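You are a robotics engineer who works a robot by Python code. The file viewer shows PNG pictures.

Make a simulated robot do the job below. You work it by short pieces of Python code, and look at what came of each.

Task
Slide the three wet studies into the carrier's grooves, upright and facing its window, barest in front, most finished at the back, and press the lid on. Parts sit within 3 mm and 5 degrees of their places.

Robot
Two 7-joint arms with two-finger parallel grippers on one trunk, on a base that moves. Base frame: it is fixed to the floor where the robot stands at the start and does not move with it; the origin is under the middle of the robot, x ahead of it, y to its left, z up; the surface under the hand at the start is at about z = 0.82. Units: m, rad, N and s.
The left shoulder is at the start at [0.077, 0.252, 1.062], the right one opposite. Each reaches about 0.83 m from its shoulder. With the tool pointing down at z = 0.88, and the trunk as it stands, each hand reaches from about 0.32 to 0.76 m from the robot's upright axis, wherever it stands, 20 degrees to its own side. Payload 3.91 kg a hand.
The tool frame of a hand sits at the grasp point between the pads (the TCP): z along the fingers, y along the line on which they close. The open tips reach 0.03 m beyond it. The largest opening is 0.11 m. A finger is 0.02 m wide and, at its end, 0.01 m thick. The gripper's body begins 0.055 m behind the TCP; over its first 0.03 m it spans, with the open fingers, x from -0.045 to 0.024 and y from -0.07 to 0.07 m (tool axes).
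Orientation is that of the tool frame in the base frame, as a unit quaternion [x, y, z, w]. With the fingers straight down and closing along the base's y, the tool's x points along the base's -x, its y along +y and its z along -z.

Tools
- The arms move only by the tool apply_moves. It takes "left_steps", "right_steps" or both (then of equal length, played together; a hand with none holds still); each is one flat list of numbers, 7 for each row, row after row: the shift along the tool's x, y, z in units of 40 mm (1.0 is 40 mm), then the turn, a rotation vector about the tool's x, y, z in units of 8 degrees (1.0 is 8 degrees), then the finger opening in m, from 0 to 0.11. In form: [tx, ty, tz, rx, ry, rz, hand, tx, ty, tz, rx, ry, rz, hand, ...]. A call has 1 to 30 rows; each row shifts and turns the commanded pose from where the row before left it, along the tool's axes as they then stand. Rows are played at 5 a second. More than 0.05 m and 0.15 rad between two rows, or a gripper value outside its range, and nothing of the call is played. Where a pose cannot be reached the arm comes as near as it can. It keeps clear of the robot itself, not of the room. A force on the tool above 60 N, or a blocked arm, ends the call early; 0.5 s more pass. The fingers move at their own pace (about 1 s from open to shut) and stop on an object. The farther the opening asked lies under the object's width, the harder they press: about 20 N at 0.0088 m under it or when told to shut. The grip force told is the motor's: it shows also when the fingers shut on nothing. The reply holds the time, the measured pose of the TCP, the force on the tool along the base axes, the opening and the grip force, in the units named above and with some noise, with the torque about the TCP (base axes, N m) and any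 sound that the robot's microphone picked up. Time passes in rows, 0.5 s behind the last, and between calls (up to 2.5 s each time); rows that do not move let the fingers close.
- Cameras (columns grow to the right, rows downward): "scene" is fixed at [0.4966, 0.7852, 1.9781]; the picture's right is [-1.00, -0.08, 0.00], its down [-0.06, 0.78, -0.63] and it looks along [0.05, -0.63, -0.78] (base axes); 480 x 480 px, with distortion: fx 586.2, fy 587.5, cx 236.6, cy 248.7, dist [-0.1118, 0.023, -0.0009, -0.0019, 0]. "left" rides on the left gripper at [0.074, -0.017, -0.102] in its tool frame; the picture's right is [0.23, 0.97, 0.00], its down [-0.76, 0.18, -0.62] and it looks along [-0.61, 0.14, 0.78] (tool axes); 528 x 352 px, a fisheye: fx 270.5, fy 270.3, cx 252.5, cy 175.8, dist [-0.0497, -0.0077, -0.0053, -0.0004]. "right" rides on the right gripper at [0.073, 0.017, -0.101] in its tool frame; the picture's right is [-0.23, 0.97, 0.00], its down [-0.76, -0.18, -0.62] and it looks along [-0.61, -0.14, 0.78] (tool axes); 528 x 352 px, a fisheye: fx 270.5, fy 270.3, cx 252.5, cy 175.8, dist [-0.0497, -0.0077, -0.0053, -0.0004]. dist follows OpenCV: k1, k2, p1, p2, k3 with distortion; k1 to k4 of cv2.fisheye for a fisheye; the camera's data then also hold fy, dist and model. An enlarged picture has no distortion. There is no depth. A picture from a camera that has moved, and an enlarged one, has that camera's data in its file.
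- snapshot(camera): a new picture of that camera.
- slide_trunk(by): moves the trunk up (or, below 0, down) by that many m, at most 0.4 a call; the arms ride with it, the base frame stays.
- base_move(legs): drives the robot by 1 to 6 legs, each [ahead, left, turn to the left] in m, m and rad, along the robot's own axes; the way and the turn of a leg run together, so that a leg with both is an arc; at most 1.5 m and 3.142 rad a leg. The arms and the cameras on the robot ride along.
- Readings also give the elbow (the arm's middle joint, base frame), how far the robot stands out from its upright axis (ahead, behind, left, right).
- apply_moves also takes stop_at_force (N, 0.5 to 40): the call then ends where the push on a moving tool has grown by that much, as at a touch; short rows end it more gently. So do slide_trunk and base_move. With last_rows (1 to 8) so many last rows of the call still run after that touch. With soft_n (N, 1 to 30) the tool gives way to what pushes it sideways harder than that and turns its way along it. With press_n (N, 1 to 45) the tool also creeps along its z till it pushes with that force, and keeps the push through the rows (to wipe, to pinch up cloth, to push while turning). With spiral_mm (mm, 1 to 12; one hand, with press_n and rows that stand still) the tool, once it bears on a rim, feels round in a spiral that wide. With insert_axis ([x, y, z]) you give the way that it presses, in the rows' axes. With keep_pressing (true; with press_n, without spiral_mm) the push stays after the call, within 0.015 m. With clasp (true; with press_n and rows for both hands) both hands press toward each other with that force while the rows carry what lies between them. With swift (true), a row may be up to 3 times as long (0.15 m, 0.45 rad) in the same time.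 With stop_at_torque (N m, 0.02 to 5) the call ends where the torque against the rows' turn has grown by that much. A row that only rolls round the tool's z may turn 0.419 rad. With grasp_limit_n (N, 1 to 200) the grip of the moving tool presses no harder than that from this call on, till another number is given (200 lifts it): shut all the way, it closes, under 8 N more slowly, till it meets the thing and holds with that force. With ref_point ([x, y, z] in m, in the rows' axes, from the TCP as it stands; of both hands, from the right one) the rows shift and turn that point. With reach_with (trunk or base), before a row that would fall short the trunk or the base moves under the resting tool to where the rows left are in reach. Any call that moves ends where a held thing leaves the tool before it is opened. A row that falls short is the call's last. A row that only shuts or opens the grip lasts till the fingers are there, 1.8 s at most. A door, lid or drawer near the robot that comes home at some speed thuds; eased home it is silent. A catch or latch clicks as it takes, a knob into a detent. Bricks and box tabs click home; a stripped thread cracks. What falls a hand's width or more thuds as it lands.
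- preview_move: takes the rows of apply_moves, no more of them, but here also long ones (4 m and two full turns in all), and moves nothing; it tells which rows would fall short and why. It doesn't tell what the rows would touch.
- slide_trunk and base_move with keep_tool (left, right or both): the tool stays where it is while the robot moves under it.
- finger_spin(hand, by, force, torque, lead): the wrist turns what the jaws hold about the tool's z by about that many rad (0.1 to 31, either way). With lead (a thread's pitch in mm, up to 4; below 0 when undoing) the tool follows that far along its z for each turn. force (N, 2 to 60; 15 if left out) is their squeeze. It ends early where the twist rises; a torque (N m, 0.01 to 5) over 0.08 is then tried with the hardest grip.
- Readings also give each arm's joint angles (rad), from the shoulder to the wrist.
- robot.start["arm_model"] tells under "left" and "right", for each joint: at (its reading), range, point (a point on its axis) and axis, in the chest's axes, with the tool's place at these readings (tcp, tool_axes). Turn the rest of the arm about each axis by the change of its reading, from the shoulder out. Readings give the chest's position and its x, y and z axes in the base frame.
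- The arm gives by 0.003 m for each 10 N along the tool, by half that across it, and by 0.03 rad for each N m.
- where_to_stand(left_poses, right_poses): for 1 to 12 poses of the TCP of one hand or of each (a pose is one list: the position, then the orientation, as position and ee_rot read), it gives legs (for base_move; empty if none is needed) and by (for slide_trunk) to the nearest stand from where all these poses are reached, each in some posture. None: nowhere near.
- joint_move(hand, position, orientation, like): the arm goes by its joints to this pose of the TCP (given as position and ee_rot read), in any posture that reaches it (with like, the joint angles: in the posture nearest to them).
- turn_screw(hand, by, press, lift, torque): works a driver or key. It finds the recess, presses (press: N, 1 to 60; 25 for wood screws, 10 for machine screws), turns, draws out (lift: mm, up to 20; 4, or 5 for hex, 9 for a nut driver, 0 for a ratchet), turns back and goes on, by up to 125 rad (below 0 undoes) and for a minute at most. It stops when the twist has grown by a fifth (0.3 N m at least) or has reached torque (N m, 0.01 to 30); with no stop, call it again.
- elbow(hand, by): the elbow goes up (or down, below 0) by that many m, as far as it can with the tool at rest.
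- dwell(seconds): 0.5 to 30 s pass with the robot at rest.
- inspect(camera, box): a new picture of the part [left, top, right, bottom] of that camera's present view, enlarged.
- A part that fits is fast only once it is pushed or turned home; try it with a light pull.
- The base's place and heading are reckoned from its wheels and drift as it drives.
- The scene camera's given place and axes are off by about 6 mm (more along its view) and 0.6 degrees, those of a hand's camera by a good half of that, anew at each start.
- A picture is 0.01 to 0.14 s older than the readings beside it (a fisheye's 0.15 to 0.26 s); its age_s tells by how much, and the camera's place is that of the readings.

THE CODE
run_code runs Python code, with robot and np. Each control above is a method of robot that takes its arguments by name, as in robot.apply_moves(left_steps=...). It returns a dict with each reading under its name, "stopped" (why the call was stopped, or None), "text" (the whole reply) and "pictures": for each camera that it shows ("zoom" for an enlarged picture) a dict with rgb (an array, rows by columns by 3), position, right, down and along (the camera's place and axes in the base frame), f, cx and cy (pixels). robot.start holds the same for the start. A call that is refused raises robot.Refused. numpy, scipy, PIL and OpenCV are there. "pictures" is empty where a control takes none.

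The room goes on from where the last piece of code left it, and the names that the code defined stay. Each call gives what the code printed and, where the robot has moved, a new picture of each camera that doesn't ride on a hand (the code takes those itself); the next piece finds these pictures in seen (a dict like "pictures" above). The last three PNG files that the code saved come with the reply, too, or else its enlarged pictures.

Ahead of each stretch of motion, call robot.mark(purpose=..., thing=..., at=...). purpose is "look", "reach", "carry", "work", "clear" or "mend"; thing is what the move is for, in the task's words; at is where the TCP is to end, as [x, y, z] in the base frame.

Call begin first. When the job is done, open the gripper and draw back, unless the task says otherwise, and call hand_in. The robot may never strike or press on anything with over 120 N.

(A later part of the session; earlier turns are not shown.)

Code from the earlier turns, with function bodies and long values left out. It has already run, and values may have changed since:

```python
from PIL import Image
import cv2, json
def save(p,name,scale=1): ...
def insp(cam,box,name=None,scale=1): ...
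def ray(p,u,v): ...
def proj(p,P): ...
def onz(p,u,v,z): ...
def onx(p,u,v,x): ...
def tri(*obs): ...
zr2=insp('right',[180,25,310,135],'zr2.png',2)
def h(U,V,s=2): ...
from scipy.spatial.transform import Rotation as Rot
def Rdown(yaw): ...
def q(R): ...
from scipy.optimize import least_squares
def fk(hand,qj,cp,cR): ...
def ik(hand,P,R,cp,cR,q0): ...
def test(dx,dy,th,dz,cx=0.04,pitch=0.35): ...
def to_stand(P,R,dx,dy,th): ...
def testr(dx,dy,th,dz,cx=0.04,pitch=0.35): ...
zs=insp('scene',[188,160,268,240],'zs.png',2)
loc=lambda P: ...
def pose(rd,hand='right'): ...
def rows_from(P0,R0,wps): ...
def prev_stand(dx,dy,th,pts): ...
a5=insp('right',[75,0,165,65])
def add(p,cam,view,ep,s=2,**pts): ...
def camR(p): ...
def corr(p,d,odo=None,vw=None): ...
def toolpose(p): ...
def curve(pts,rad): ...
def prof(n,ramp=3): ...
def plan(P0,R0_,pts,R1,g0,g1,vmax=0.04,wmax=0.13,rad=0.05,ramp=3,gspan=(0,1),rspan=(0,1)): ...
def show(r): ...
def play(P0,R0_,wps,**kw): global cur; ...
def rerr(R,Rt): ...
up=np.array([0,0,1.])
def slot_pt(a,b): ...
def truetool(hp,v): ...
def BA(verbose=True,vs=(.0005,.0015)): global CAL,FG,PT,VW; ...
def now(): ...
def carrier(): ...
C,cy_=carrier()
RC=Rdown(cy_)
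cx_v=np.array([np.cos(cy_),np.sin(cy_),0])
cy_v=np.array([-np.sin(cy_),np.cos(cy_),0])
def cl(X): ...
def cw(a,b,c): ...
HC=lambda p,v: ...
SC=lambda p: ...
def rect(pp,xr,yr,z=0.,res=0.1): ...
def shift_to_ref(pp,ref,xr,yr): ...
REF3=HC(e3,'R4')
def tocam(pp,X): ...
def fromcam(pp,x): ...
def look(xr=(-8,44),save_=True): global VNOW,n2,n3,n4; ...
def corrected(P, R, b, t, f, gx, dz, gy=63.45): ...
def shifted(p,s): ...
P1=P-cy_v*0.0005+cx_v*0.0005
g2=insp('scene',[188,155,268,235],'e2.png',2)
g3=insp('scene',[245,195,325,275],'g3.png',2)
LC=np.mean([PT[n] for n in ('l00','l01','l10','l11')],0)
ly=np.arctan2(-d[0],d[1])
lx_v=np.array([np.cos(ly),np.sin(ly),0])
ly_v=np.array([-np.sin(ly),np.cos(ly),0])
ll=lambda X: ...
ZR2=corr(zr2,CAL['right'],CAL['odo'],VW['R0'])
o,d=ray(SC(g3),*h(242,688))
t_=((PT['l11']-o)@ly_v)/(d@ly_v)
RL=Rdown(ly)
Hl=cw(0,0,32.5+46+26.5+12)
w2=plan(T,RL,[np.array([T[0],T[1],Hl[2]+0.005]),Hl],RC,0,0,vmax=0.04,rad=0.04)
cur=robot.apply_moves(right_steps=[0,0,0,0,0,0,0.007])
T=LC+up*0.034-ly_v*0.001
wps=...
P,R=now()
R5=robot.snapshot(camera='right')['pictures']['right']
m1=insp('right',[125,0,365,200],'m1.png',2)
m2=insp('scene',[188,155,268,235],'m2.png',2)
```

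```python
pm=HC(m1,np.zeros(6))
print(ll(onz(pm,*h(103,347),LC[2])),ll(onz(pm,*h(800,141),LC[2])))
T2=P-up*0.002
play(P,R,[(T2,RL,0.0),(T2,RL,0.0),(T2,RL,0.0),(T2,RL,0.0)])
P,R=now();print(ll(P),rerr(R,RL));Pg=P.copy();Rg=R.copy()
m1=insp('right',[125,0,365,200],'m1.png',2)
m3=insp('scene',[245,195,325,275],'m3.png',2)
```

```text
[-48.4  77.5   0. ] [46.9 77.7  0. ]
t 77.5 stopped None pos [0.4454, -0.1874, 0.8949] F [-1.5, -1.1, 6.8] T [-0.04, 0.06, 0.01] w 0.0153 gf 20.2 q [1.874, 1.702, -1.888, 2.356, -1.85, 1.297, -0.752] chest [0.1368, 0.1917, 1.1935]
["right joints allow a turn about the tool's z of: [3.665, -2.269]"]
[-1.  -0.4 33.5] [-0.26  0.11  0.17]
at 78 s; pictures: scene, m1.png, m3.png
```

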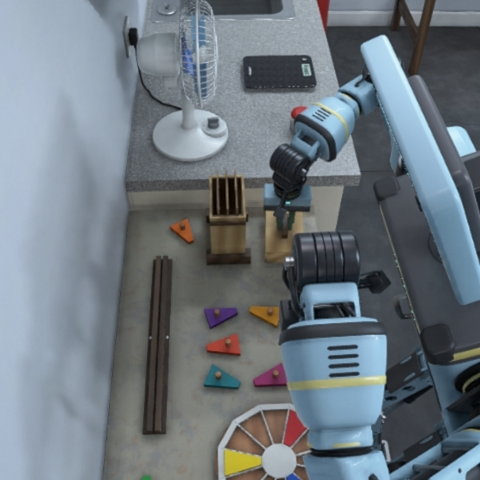

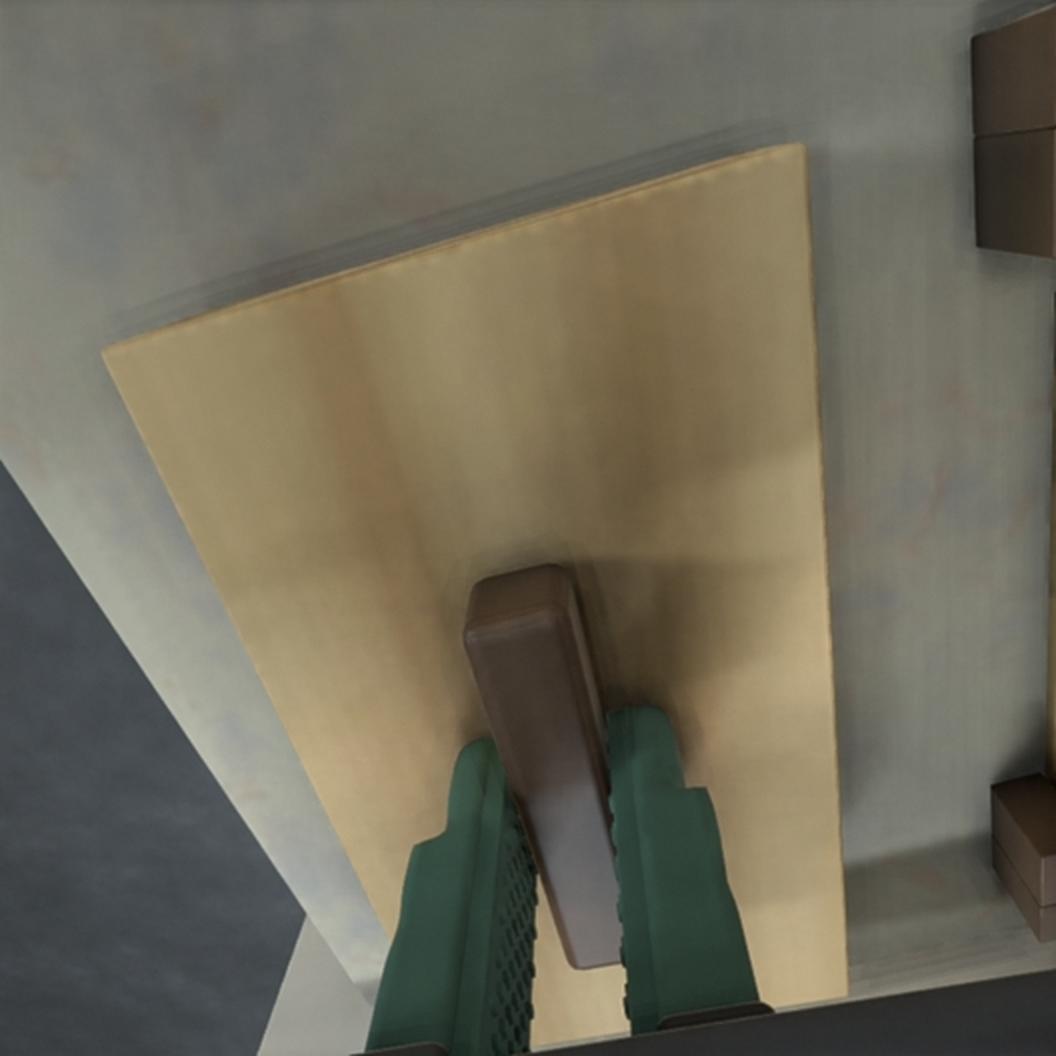

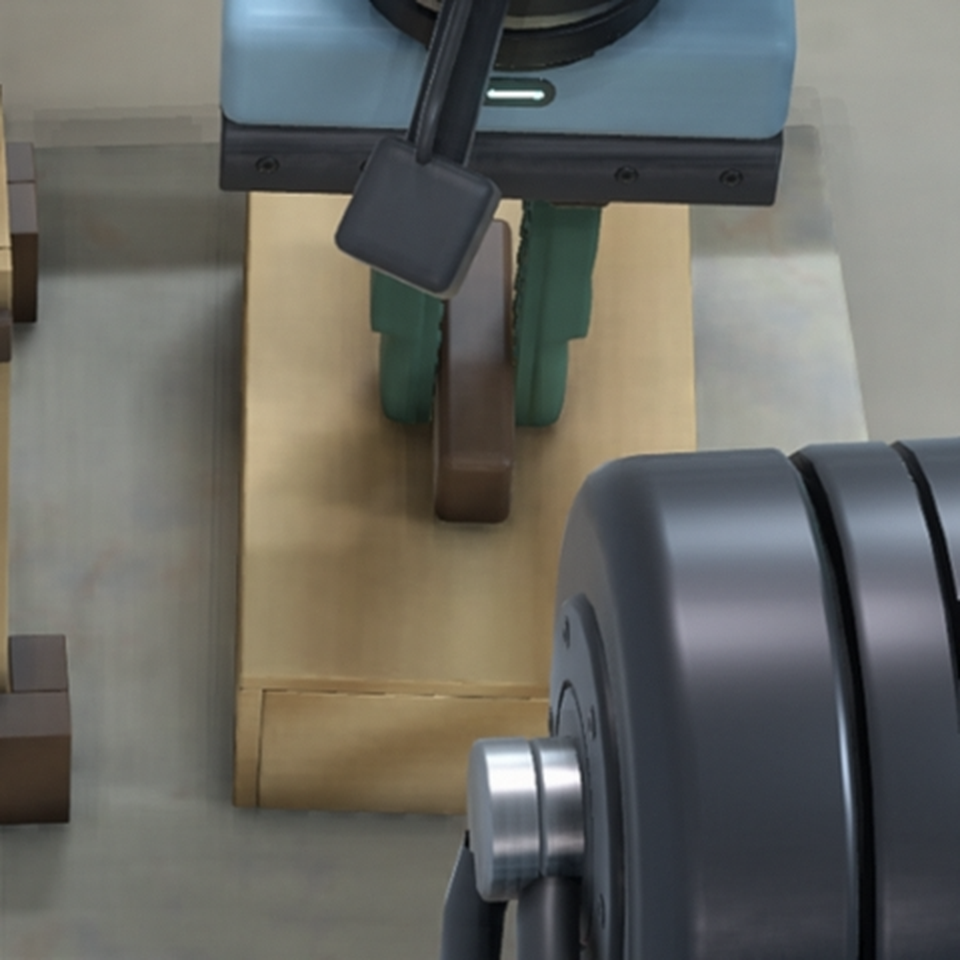

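```python
pm=HC(m1,np.zeros(6))
# lid frame in the tool frame while it still stands level on the table
RLT=Rg.T@np.stack([lx_v,ly_v,up],1);PLT=Rg.T@(LC-Pg);print(PLT*1000)
RT=np.stack([cx_v,cy_v,up],1)@RLT.T
def tcp_for(x,y,zbot): return cw(x,y,zbot+44.3)-RT@PLT
Hl=tcp_for(-0.3,0,35)
robot.mark(purpose='carry',thing='lid',at=tcp_for(0,0,-12).tolist())
P,R=now()
wps=plan(P,R,[np.array([P[0],P[1],Hl[2]+0.014]),Hl+up*0.012-cx_v*0.03,Hl],RT,0,0,vmax=0.032,rad=[0.04,0.03],ramp=5,rspan=(0.15,0.75))
for w in wps: print(cl(w[0]))
pv=robot.preview_move(right_steps=rows_from(P,R,wps))['text'];print(pv)
```

```text
[ 0.5754  1.0748 33.5175]
[-144.     8.6  -78. ]
[-144.     8.6  -67.9]
[-144.     8.6  -51.9]
[-144.     8.6  -30. ]
[-144.     8.6   -2.1]
[-144.     8.6   27.6]
[-144.     8.6   57.3]
[-144.     8.6   87. ]
[-135.7    8.   114.8]
[-109.2    5.8  126. ]
[-79.6   3.5 125.7]
[-51.8   1.3 124.9]
[-30.2   0.1 121.8]
[-14.7  -0.3 117.7]
[ -5.2  -0.4 114.4]
[ -1.3  -0.4 112.8]
every row is in reach
at 78 s; pictures: scene
```

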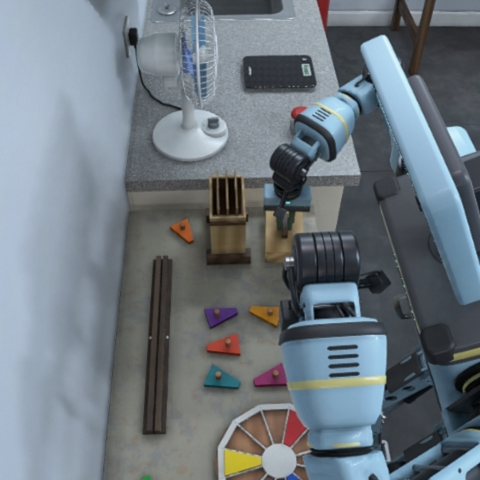

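```python
play(P,R,wps)
P,R=now();print(cl(P),rerr(R,RT))
m4=insp('right',[125,0,365,200],'m1.png',2)
m5=insp('right',[130,0,330,50],'m3.png',2)
m6=insp('scene',[188,155,268,235],'m2.png',2)
```

```text
t 81.0 stopped None pos [0.5892, -0.1821, 1.0892] F [0.8, -0.3, -1.0] T [0.02, 0.01, -0.01] w 0.0153 gf 19.4 q [2.103, 1.347, -1.517, 1.885, -1.463, 1.777, -0.969] chest [0.1346, 0.1913, 1.2012]
["right joints allow a turn about the tool's z of: [3.84, -1.92]"]
[ -0.6  -2.4 111.6] [ 0.15 -0.   -0.52]
at 81 s; pictures: scene, m1.png, m3.png, m2.png
```

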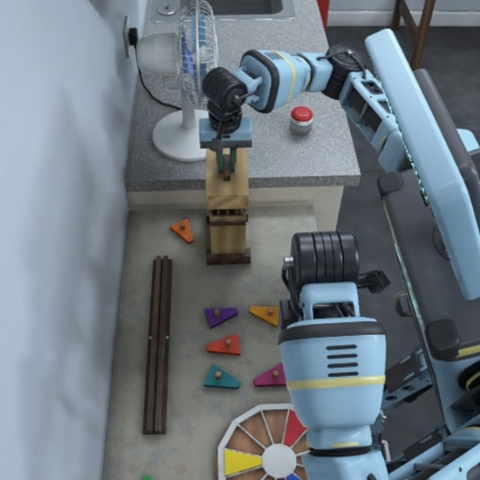

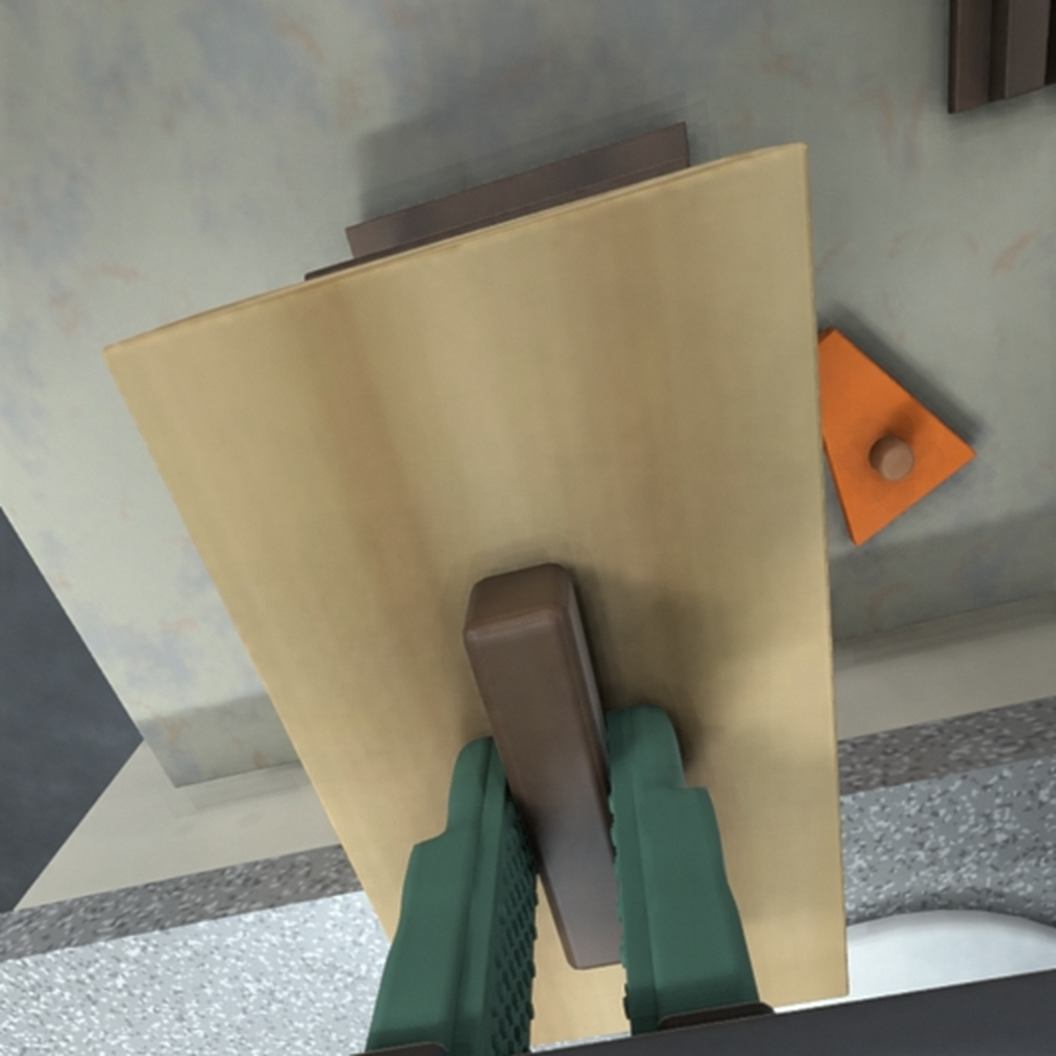

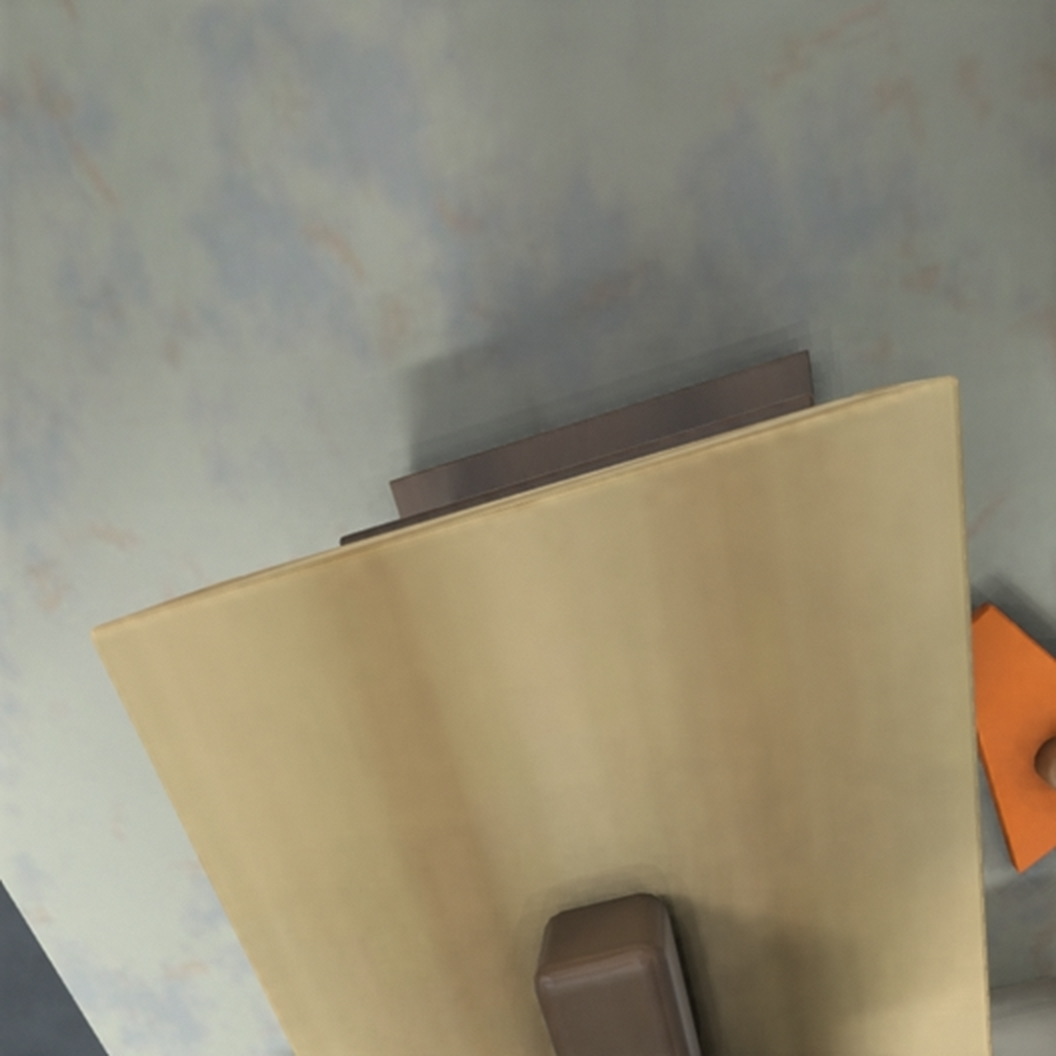

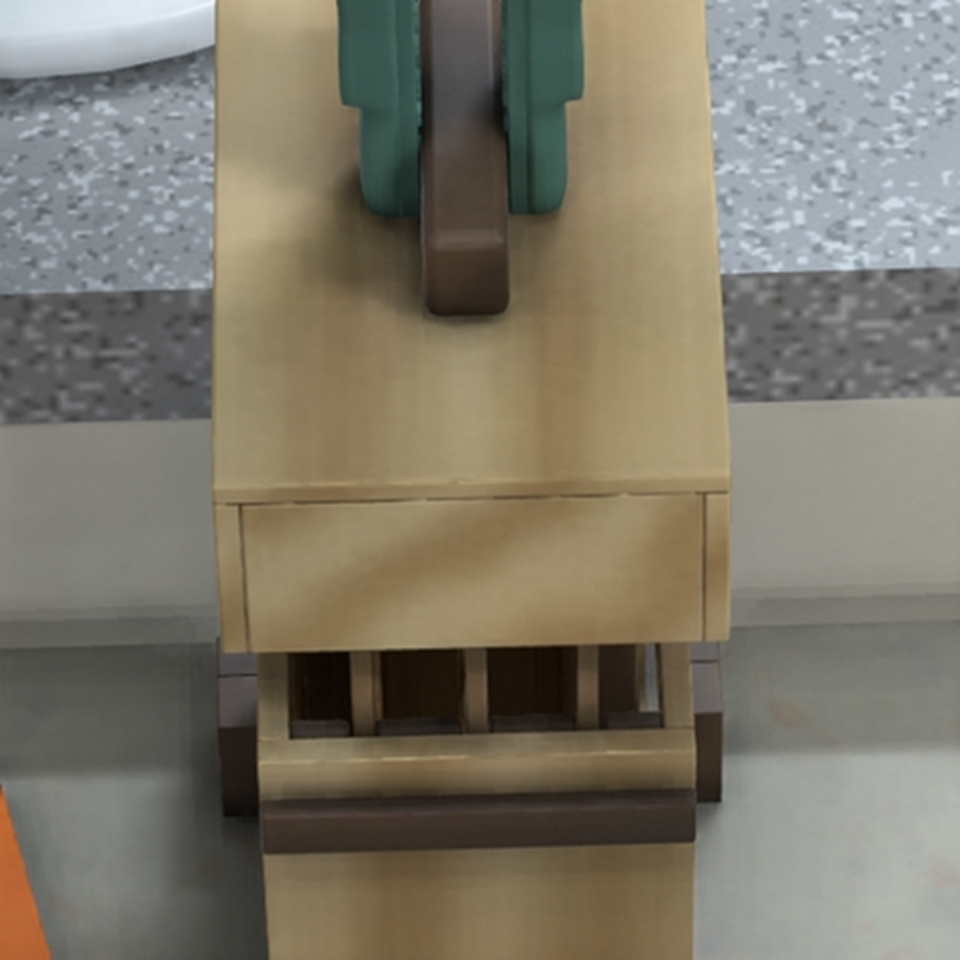

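```python
def edge_y(pp,z,y0,xs,win=2.0,sign=0):
    im,X,Y=rect(pp,(xs[0]-2,xs[-1]+2),(y0-win,y0+win),z,res=0.05)
    g=cv2.GaussianBlur(im.astype(np.float32),(0,0),2);out=[]
    for x in xs:
        i=int((x-X[0])/0.05);pr=g[:,max(i-30,0):i+30].mean(1);d=np.linalg.norm(np.gradient(pr,axis=0),axis=1);out.append(Y[np.argmax(d)])
    return np.array(out)
m7=insp('scene',[188,138,268,218],'m7.png',2)
m8=insp('right',[190,0,300,30],'m8.png',2)
pm=HC(m8,np.zeros(6))
a,_,_=rect(REF3,(-55,55),(66,92),-12.,0.1);b_,_,_=rect(pm,(-55,55),(66,92),-12.,0.1)
a2_,_,_=rect(REF3,(-55,55),(66,92),-140.,0.1);b2_,_,_=rect(pm,(-55,55),(66,92),-140.,0.1)
Image.fromarray(np.clip(np.vstack([a,b_,a2_,b2_]).astype(float)*1.6,0,255).astype(np.uint8)).save('rect.png')
```

```text
at 81 s; pictures: m7.png, m8.png, rect.png
```

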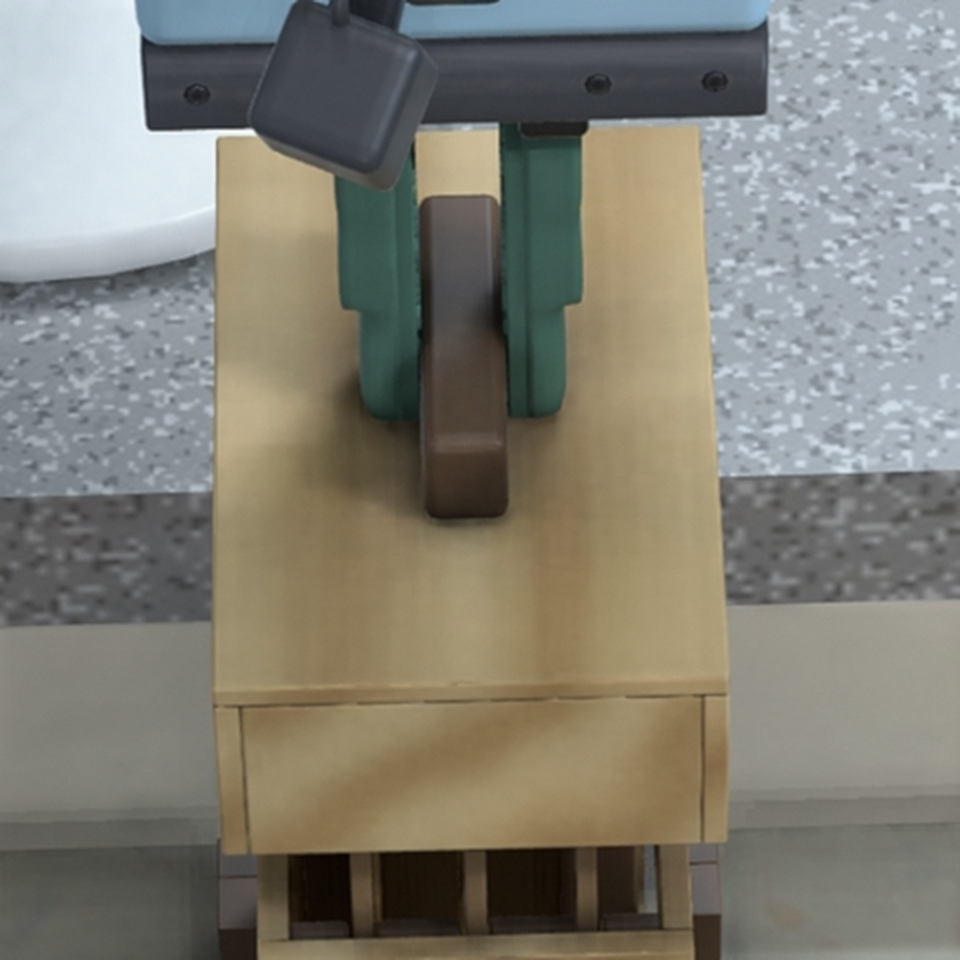

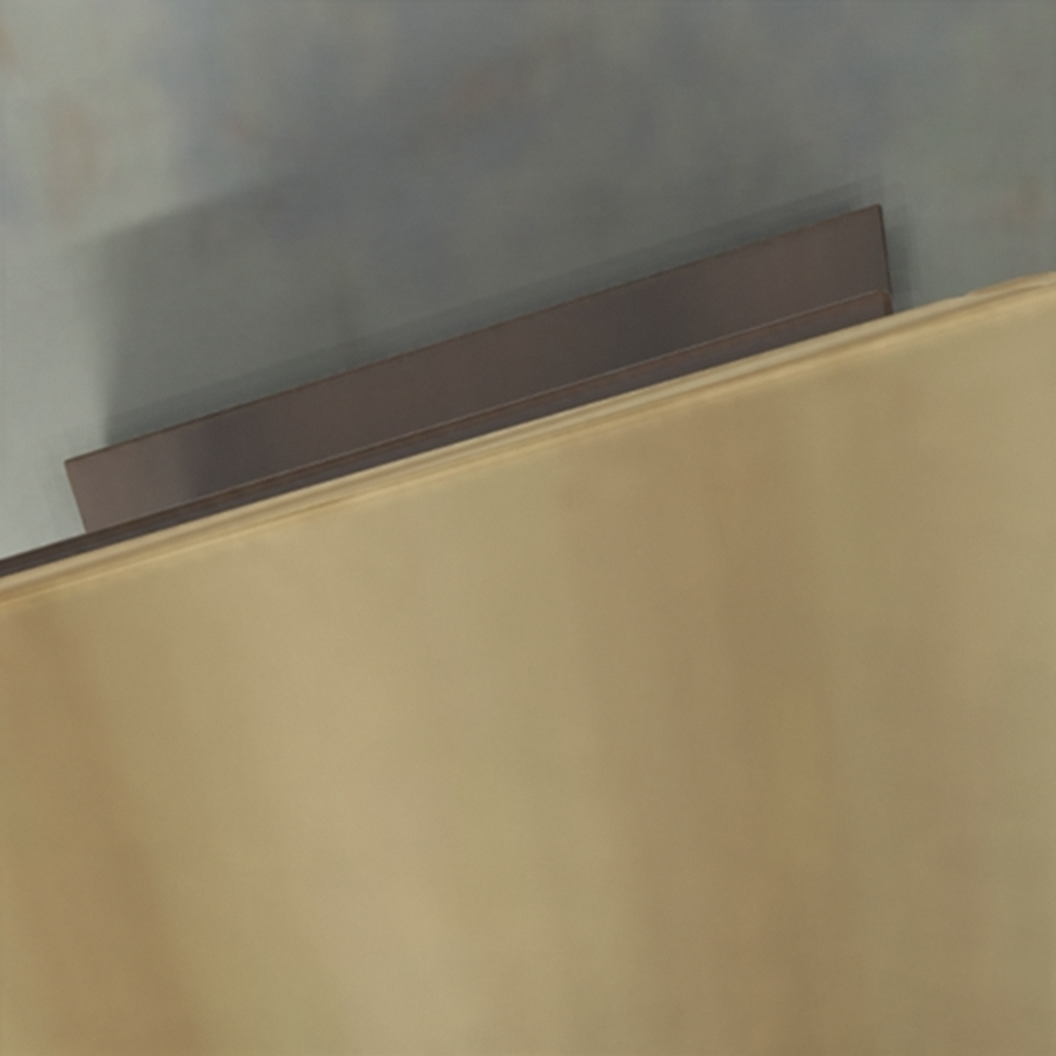

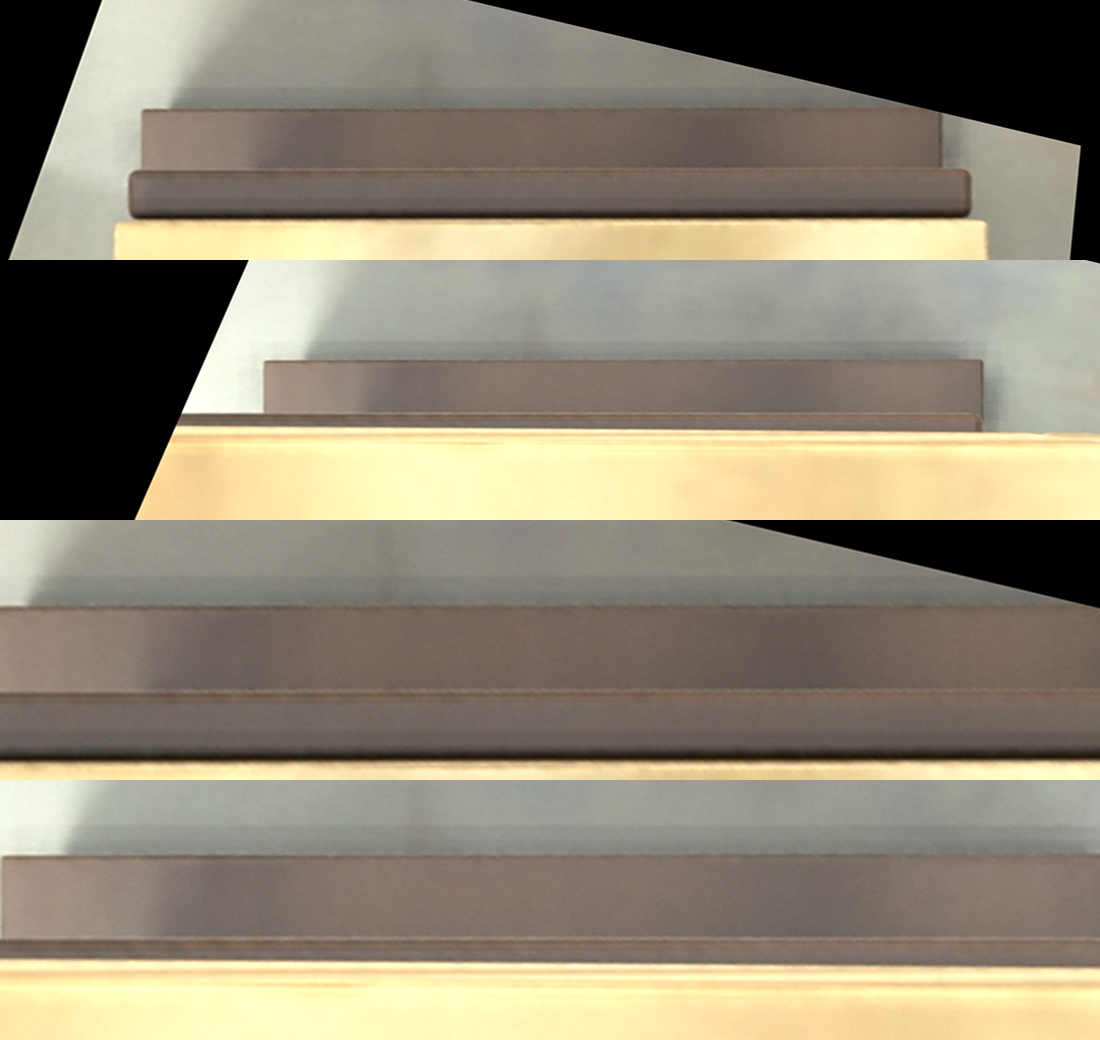

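```python
def fitlid(sc_obs,ybot=None):
    def f(x):
        Q=Rot.from_rotvec(np.radians(x[3:6])).as_matrix();out=[]
        for p,loc_,uv in sc_obs:
            v=Q@np.array(loc_,float)+x[:3];out+=list((proj(SC(p),cw(*v))[0]-h(*uv))/0.5)
        if ybot is not None: out.append(((Q@np.array([0,75.5,0])+x[:3])[1]-ybot)/0.15)
        out+=list(x[3:5]/0.2)
        return np.array(out)
    s=least_squares(f,[0,0,30,0,0,0]);print('lid x,y,z,rx,ry,rz',s.x.round(2),'res',(s.fun*.5).round(1));return s.x
W,Lh,Hh=47.2,75.5,44.3
x=fitlid([(m7,(W,-Lh,Hh),(216,138)),(m7,(-W,-Lh,Hh),(699,126)),(m7,(-W,Lh,Hh-4.4),(727,695)),(m7,(W,Lh,Hh-4.4),(214,706)),(m7,(W,Lh,0),(222,854)),(m7,(-W,Lh,0),(727,842))],74.4)
print('carrier now',[cl(onz(SC(m2),*h(*uv),C[2])) for uv in [(256,249),(666,238),(695,748),(259,761)]])
print('carrier ref',[cl(onz(SC(zs),*h(*uv),C[2])) for uv in [(254,188),(664,177),(694,688),(258,702)]])
```

```text
lid x,y,z,rx,ry,rz [-0.71 -1.07 35.6   0.46  0.1  -0.47] res [ 0.9 -0.7 -1.  -0.   0.1 -0.1  0.   0.4  1.   0.1 -1.   0.2  0.1  1.2  0.2]
carrier now [array([ 41.5, -69.6,  -0. ]), array([-42.4, -69.5,  -0. ]), array([-42.1,  69.7,  -0. ]), array([41.8, 69.8, -0. ])]
carrier ref [array([ 42. , -69.8,  -0. ]), array([-42. , -69.8,  -0. ]), array([-41.9,  69.8,  -0. ]), array([42. , 70.1, -0. ])]
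at 81 s; pictures: none, as the robot has not moved
```

```python
far=[ll(onz(SC(g3),*h(*uv),LC[2])) for uv in [(252,133),(688,146)]];print(far)
def crop(p,U,V,r=25,k=8):
    im=Image.fromarray(p['rgb']);u,v=(U+.5)/2,(V+.5)/2
    return np.array(im.transform((2*r*k//2,)*2,Image.EXTENT,(u-r/2,v-r/2,u+r/2,v+r/2),Image.BICUBIC))
row1=np.hstack([crop(g3,*uv) for uv in [(252,133),(688,146),(238,688),(235,805),(259,805)]])
row2=np.hstack([crop(m7,*uv) for uv in [(216,138),(699,126),(214,706),(222,854),(727,842)]])
im=np.vstack([row1,row2]).copy()
for i in range(5):
    for j in range(2): cv2.drawMarker(im,(i*200+100,j*200+100),(255,0,0),cv2.MARKER_CROSS,14,1)
Image.fromarray(im).save('crops.png')
```

```text
[array([ 47.2, -75.2,   0. ]), array([-47.8, -75.5,   0. ])]
at 81 s; pictures: crops.png
```

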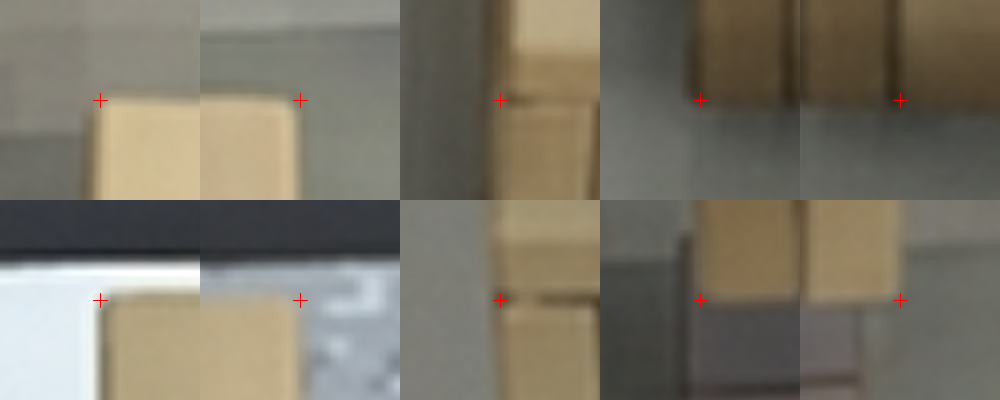

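```python
def lidcorr(P,R,x,zt,tx=-0.3,ty=0.0,kr=1.0):
    mid=cw(*x[:3]);w=-np.radians(cx_v*x[3]*kr+cy_v*x[4]*kr+up*x[5]);Q=Rot.from_rotvec(w).as_matrix()
    return cw(tx,ty,zt)+Q@(P-mid),Q@R
P,R=now()
P1,R1=lidcorr(P,R,x,4.0,kr=0.85);print(cl(P),cl(P1),rerr(R1,R))
Pm=P1+up*0.022
play(P,R,[(P+(Pm-P)*.4,R1,0.),(Pm,R1,0.),(P1+up*0.012,R1,0.),(P1+up*0.005,R1,0.),(P1+up*0.0015,R1,0.),(P1,R1,0.)])
P,R=now();print(cl(P),rerr(R,RT))
m7=insp('scene',[188,150,268,230],'m7.png',2)
m8=insp('right',[175,0,310,30],'m8.png',2)
pm=HC(m8,np.zeros(6));print(cl(pm['position']))
b_,_,_=rect(pm,(-55,55),(66,92),-12.,0.1)
Image.fromarray(np.clip(np.vstack([a,b_]).astype(float)*1.4,0,255).astype(np.uint8)).save('rect.png')
```

```text
[ -0.6  -2.4 111.6] [-0.3 -0.8 80. ] [-0.38 -0.12  0.47]
t 82.5 stopped None pos [0.5898, -0.1808, 1.0567] F [0.5, 0.7, -0.8] T [0.01, -0.02, 0.01] w 0.0153 gf 19.8 q [2.04, 1.358, -1.539, 1.908, -1.508, 1.703, -0.972] chest [0.1345, 0.1913, 1.2012]
["right joints allow a turn about the tool's z of: [3.84, -1.92]"]
[-0.2 -0.9 80.1] [-0.47 -0.11  0.04]
[ 17.4  80.6 184.3]
at 83 s; pictures: scene, m7.png, m8.png, rect.png
```

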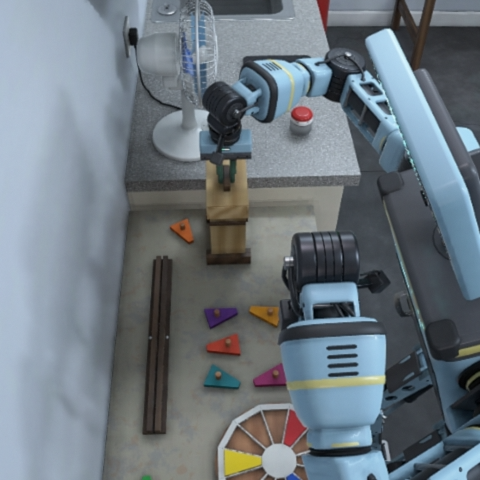

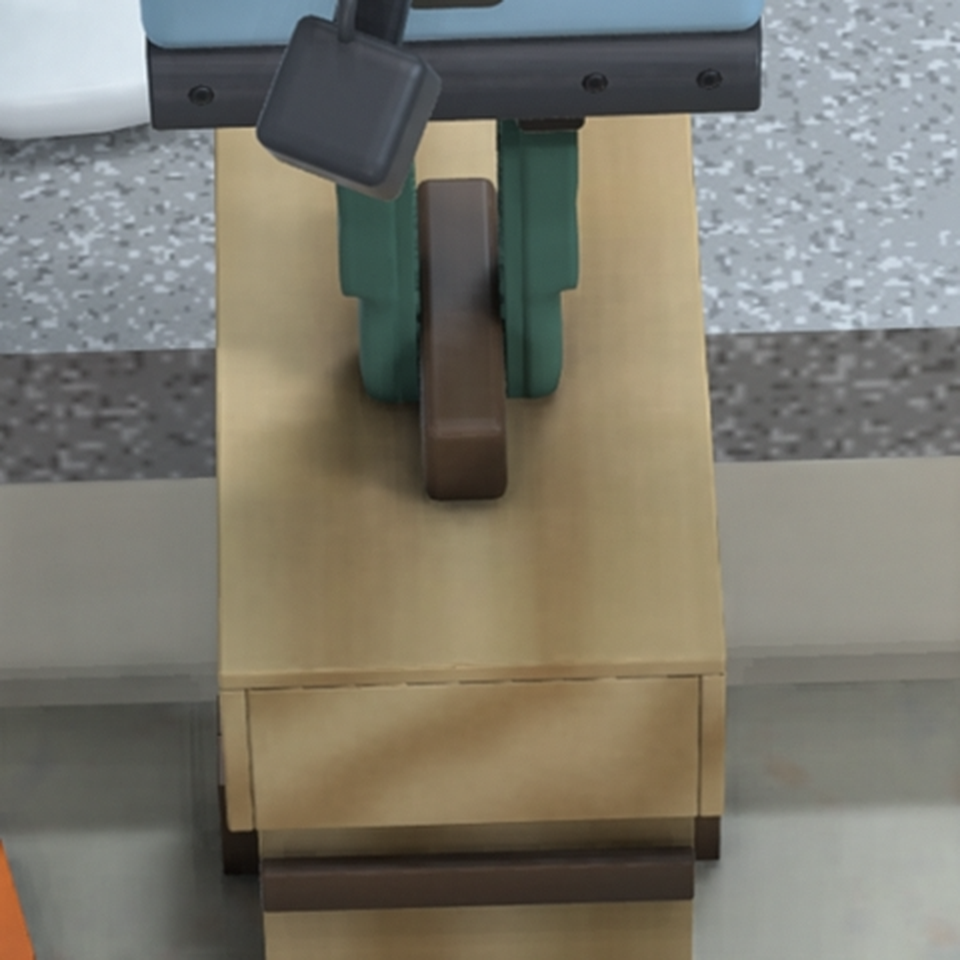

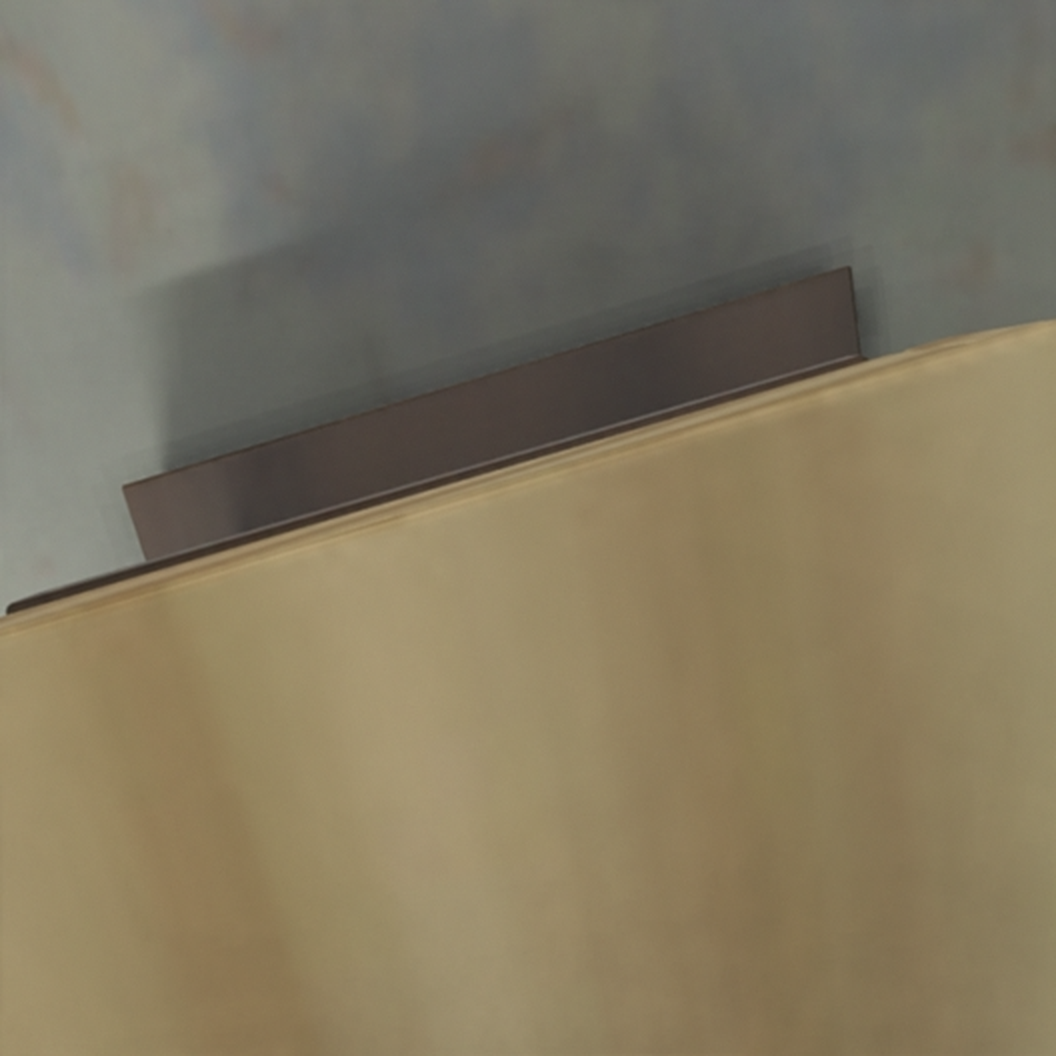

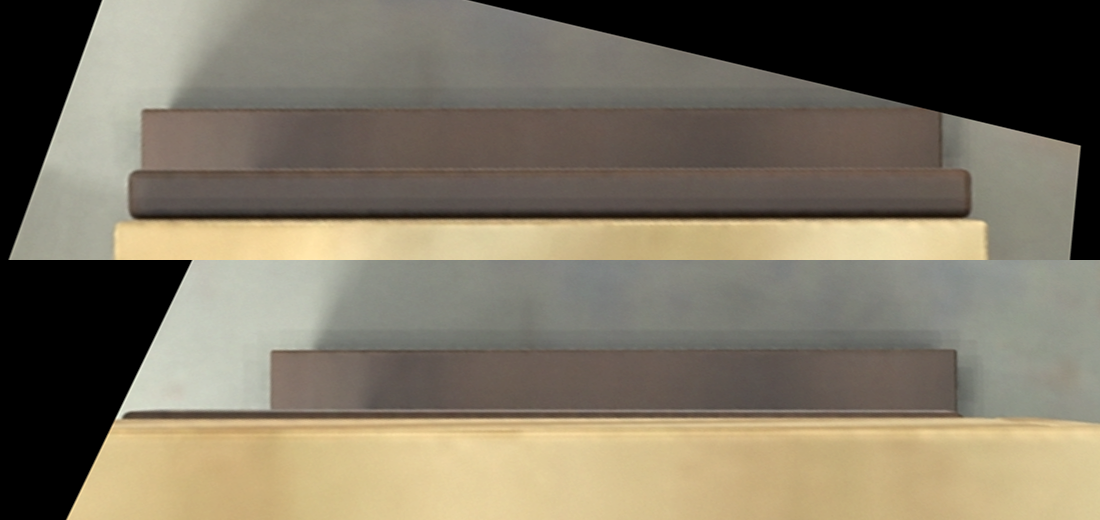

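```python
P1=P+cy_v*0.0009
wps=[(P1-up*z,R,0.) for z in (0.0005,0.0015,0.003,0.0045,0.006,0.008,0.010,0.012,0.014,0.016)]
r=play(P,R,wps,stop_at_force=5)
P,R=now();print(cl(P),rerr(R,RT))
m7=insp('scene',[188,150,268,230],'m7.png',2)
m8=insp('right',[165,0,320,30],'m8.png',2)
pm=HC(m8,np.zeros(6));print(cl(pm['position']))
b_,_,_=rect(pm,(-55,55),(66,92),-12.,0.1)
Image.fromarray(np.clip(np.vstack([a,b_]).astype(float)*1.4,0,255).astype(np.uint8)).save('rect.png')
```

```text
t 85.2 stopped stopped in row 10 (right hand): the force on the tool changed by as much as was asked; the commanded pose now lies on the row's line, as far along as the tool got pos [0.5889, -0.1794, 1.045] F [-0.6, 0.8, 0.9] T [-0.02, 0.0, -0.02] w 0.0153 gf 20.0 q [2.012, 1.365, -1.545, 1.916, -1.522, 1.672, -0.972] chest [0.1344, 0.1914, 1.2012]
["right joints allow a turn about the tool's z of: [3.84, -1.92]", "stopped in row 10 (right hand): the force on the tool changed by as much as was asked; the commanded pose now lies on the row's line, as far along as the tool got"]
[-0.3  0.8 67.9] [-0.07 -0.05 -0.08]
[ 18.1  81.7 172.2]
at 85 s; pictures: scene, m7.png, m8.png, rect.png
```

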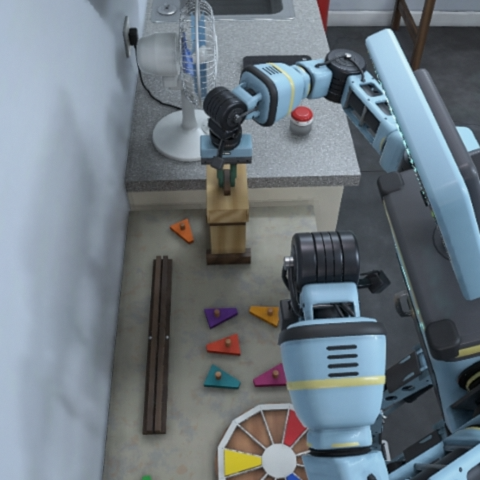

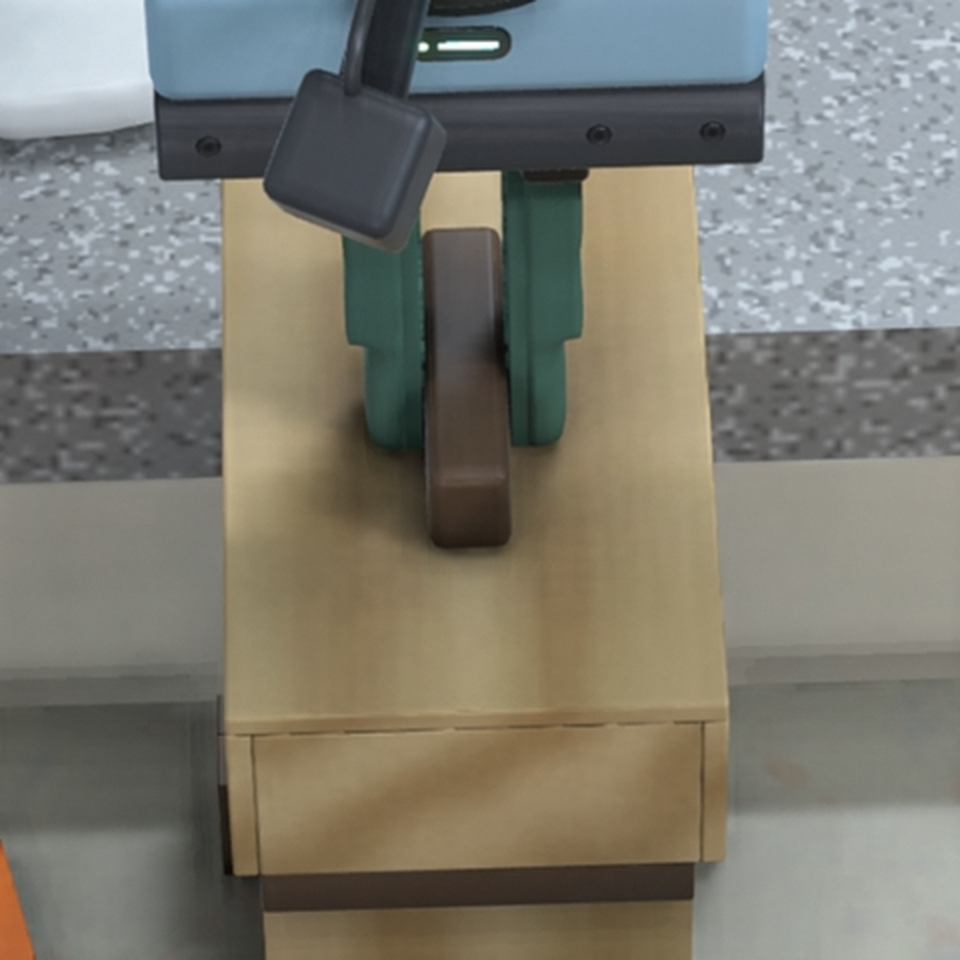

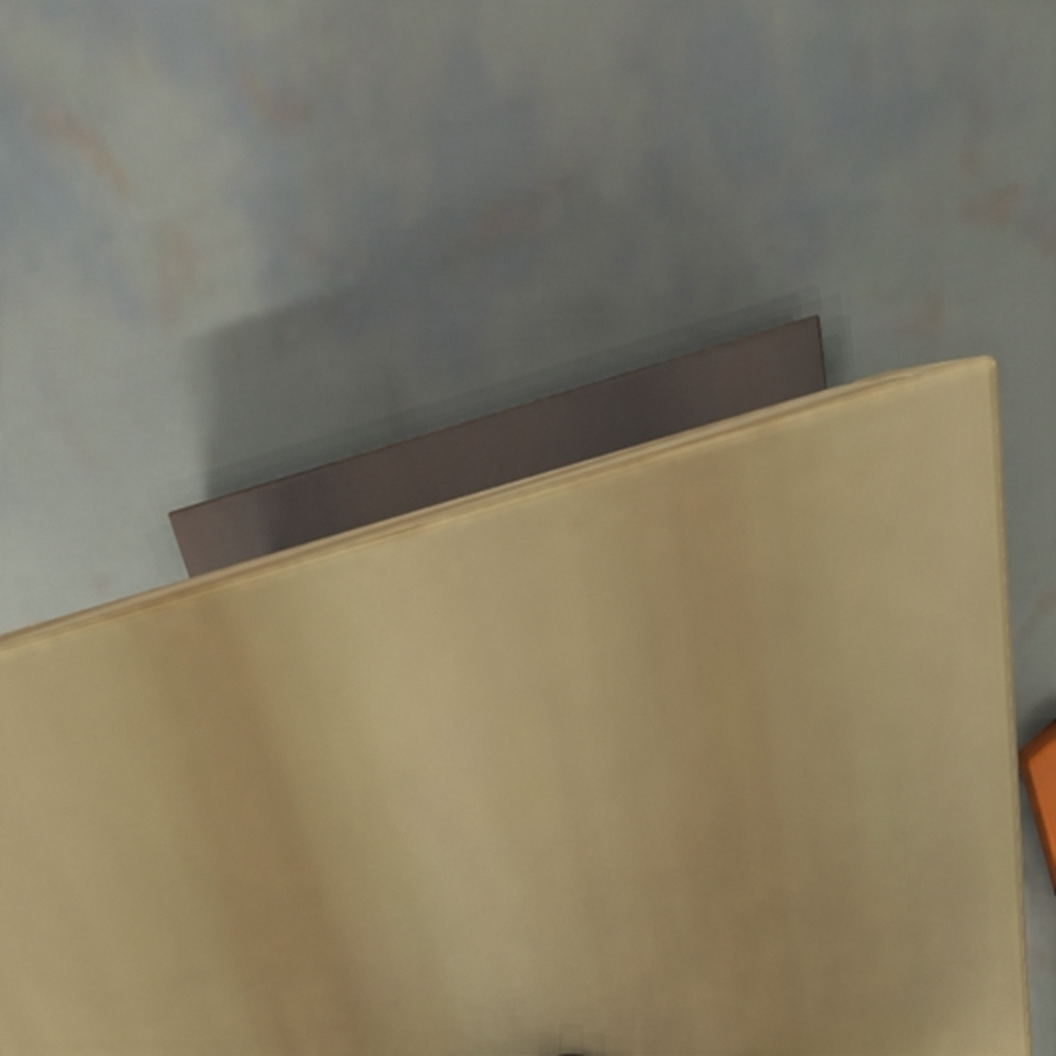

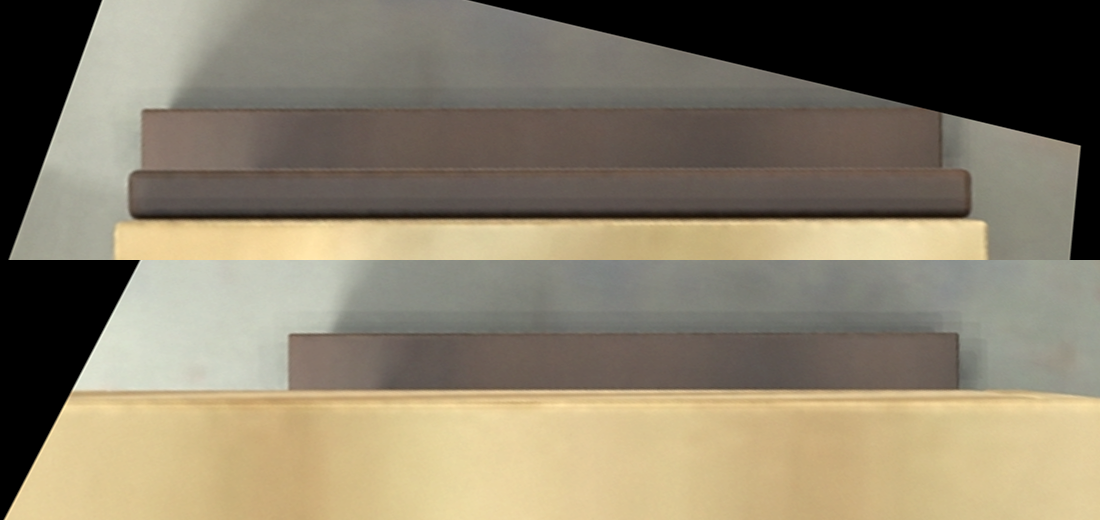

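```python
robot.mark(purpose='work',thing='lid',at=(P-up*0.004).tolist())
cur=robot.apply_moves(right_steps=[0,0,0,0,0,0,0.0]*10,press_n=25);show(cur)
P,R=now();print(cl(P),rerr(R,RT))
m7=insp('scene',[188,150,268,230],'m7.png',2)
m9=insp('left',[0,30,65,110],'m9.png',2)
def lidz(p,uv,y=75.4):
    o,d=ray(SC(p),*h(*uv));t_=((cw(0,y,0)-o)@cy_v)/(d@cy_v);return cl(o+d*t_)
```

```text
t 87.3 stopped None pos [0.5889, -0.1793, 1.0449] F [-1.2, -3.8, 24.3] T [-0.01, 0.23, 0.04] w 0.0153 gf 19.9 q [2.005, 1.365, -1.541, 1.913, -1.524, 1.669, -0.976] chest [0.1322, 0.1911, 1.2019]
["right joints allow a turn about the tool's z of: [3.84, -1.92]", 'heard: snap']
[-0.6  0.  67.8] [-0.09 -0.22  0.01]
at 87 s; pictures: scene, m7.png, m9.png
```

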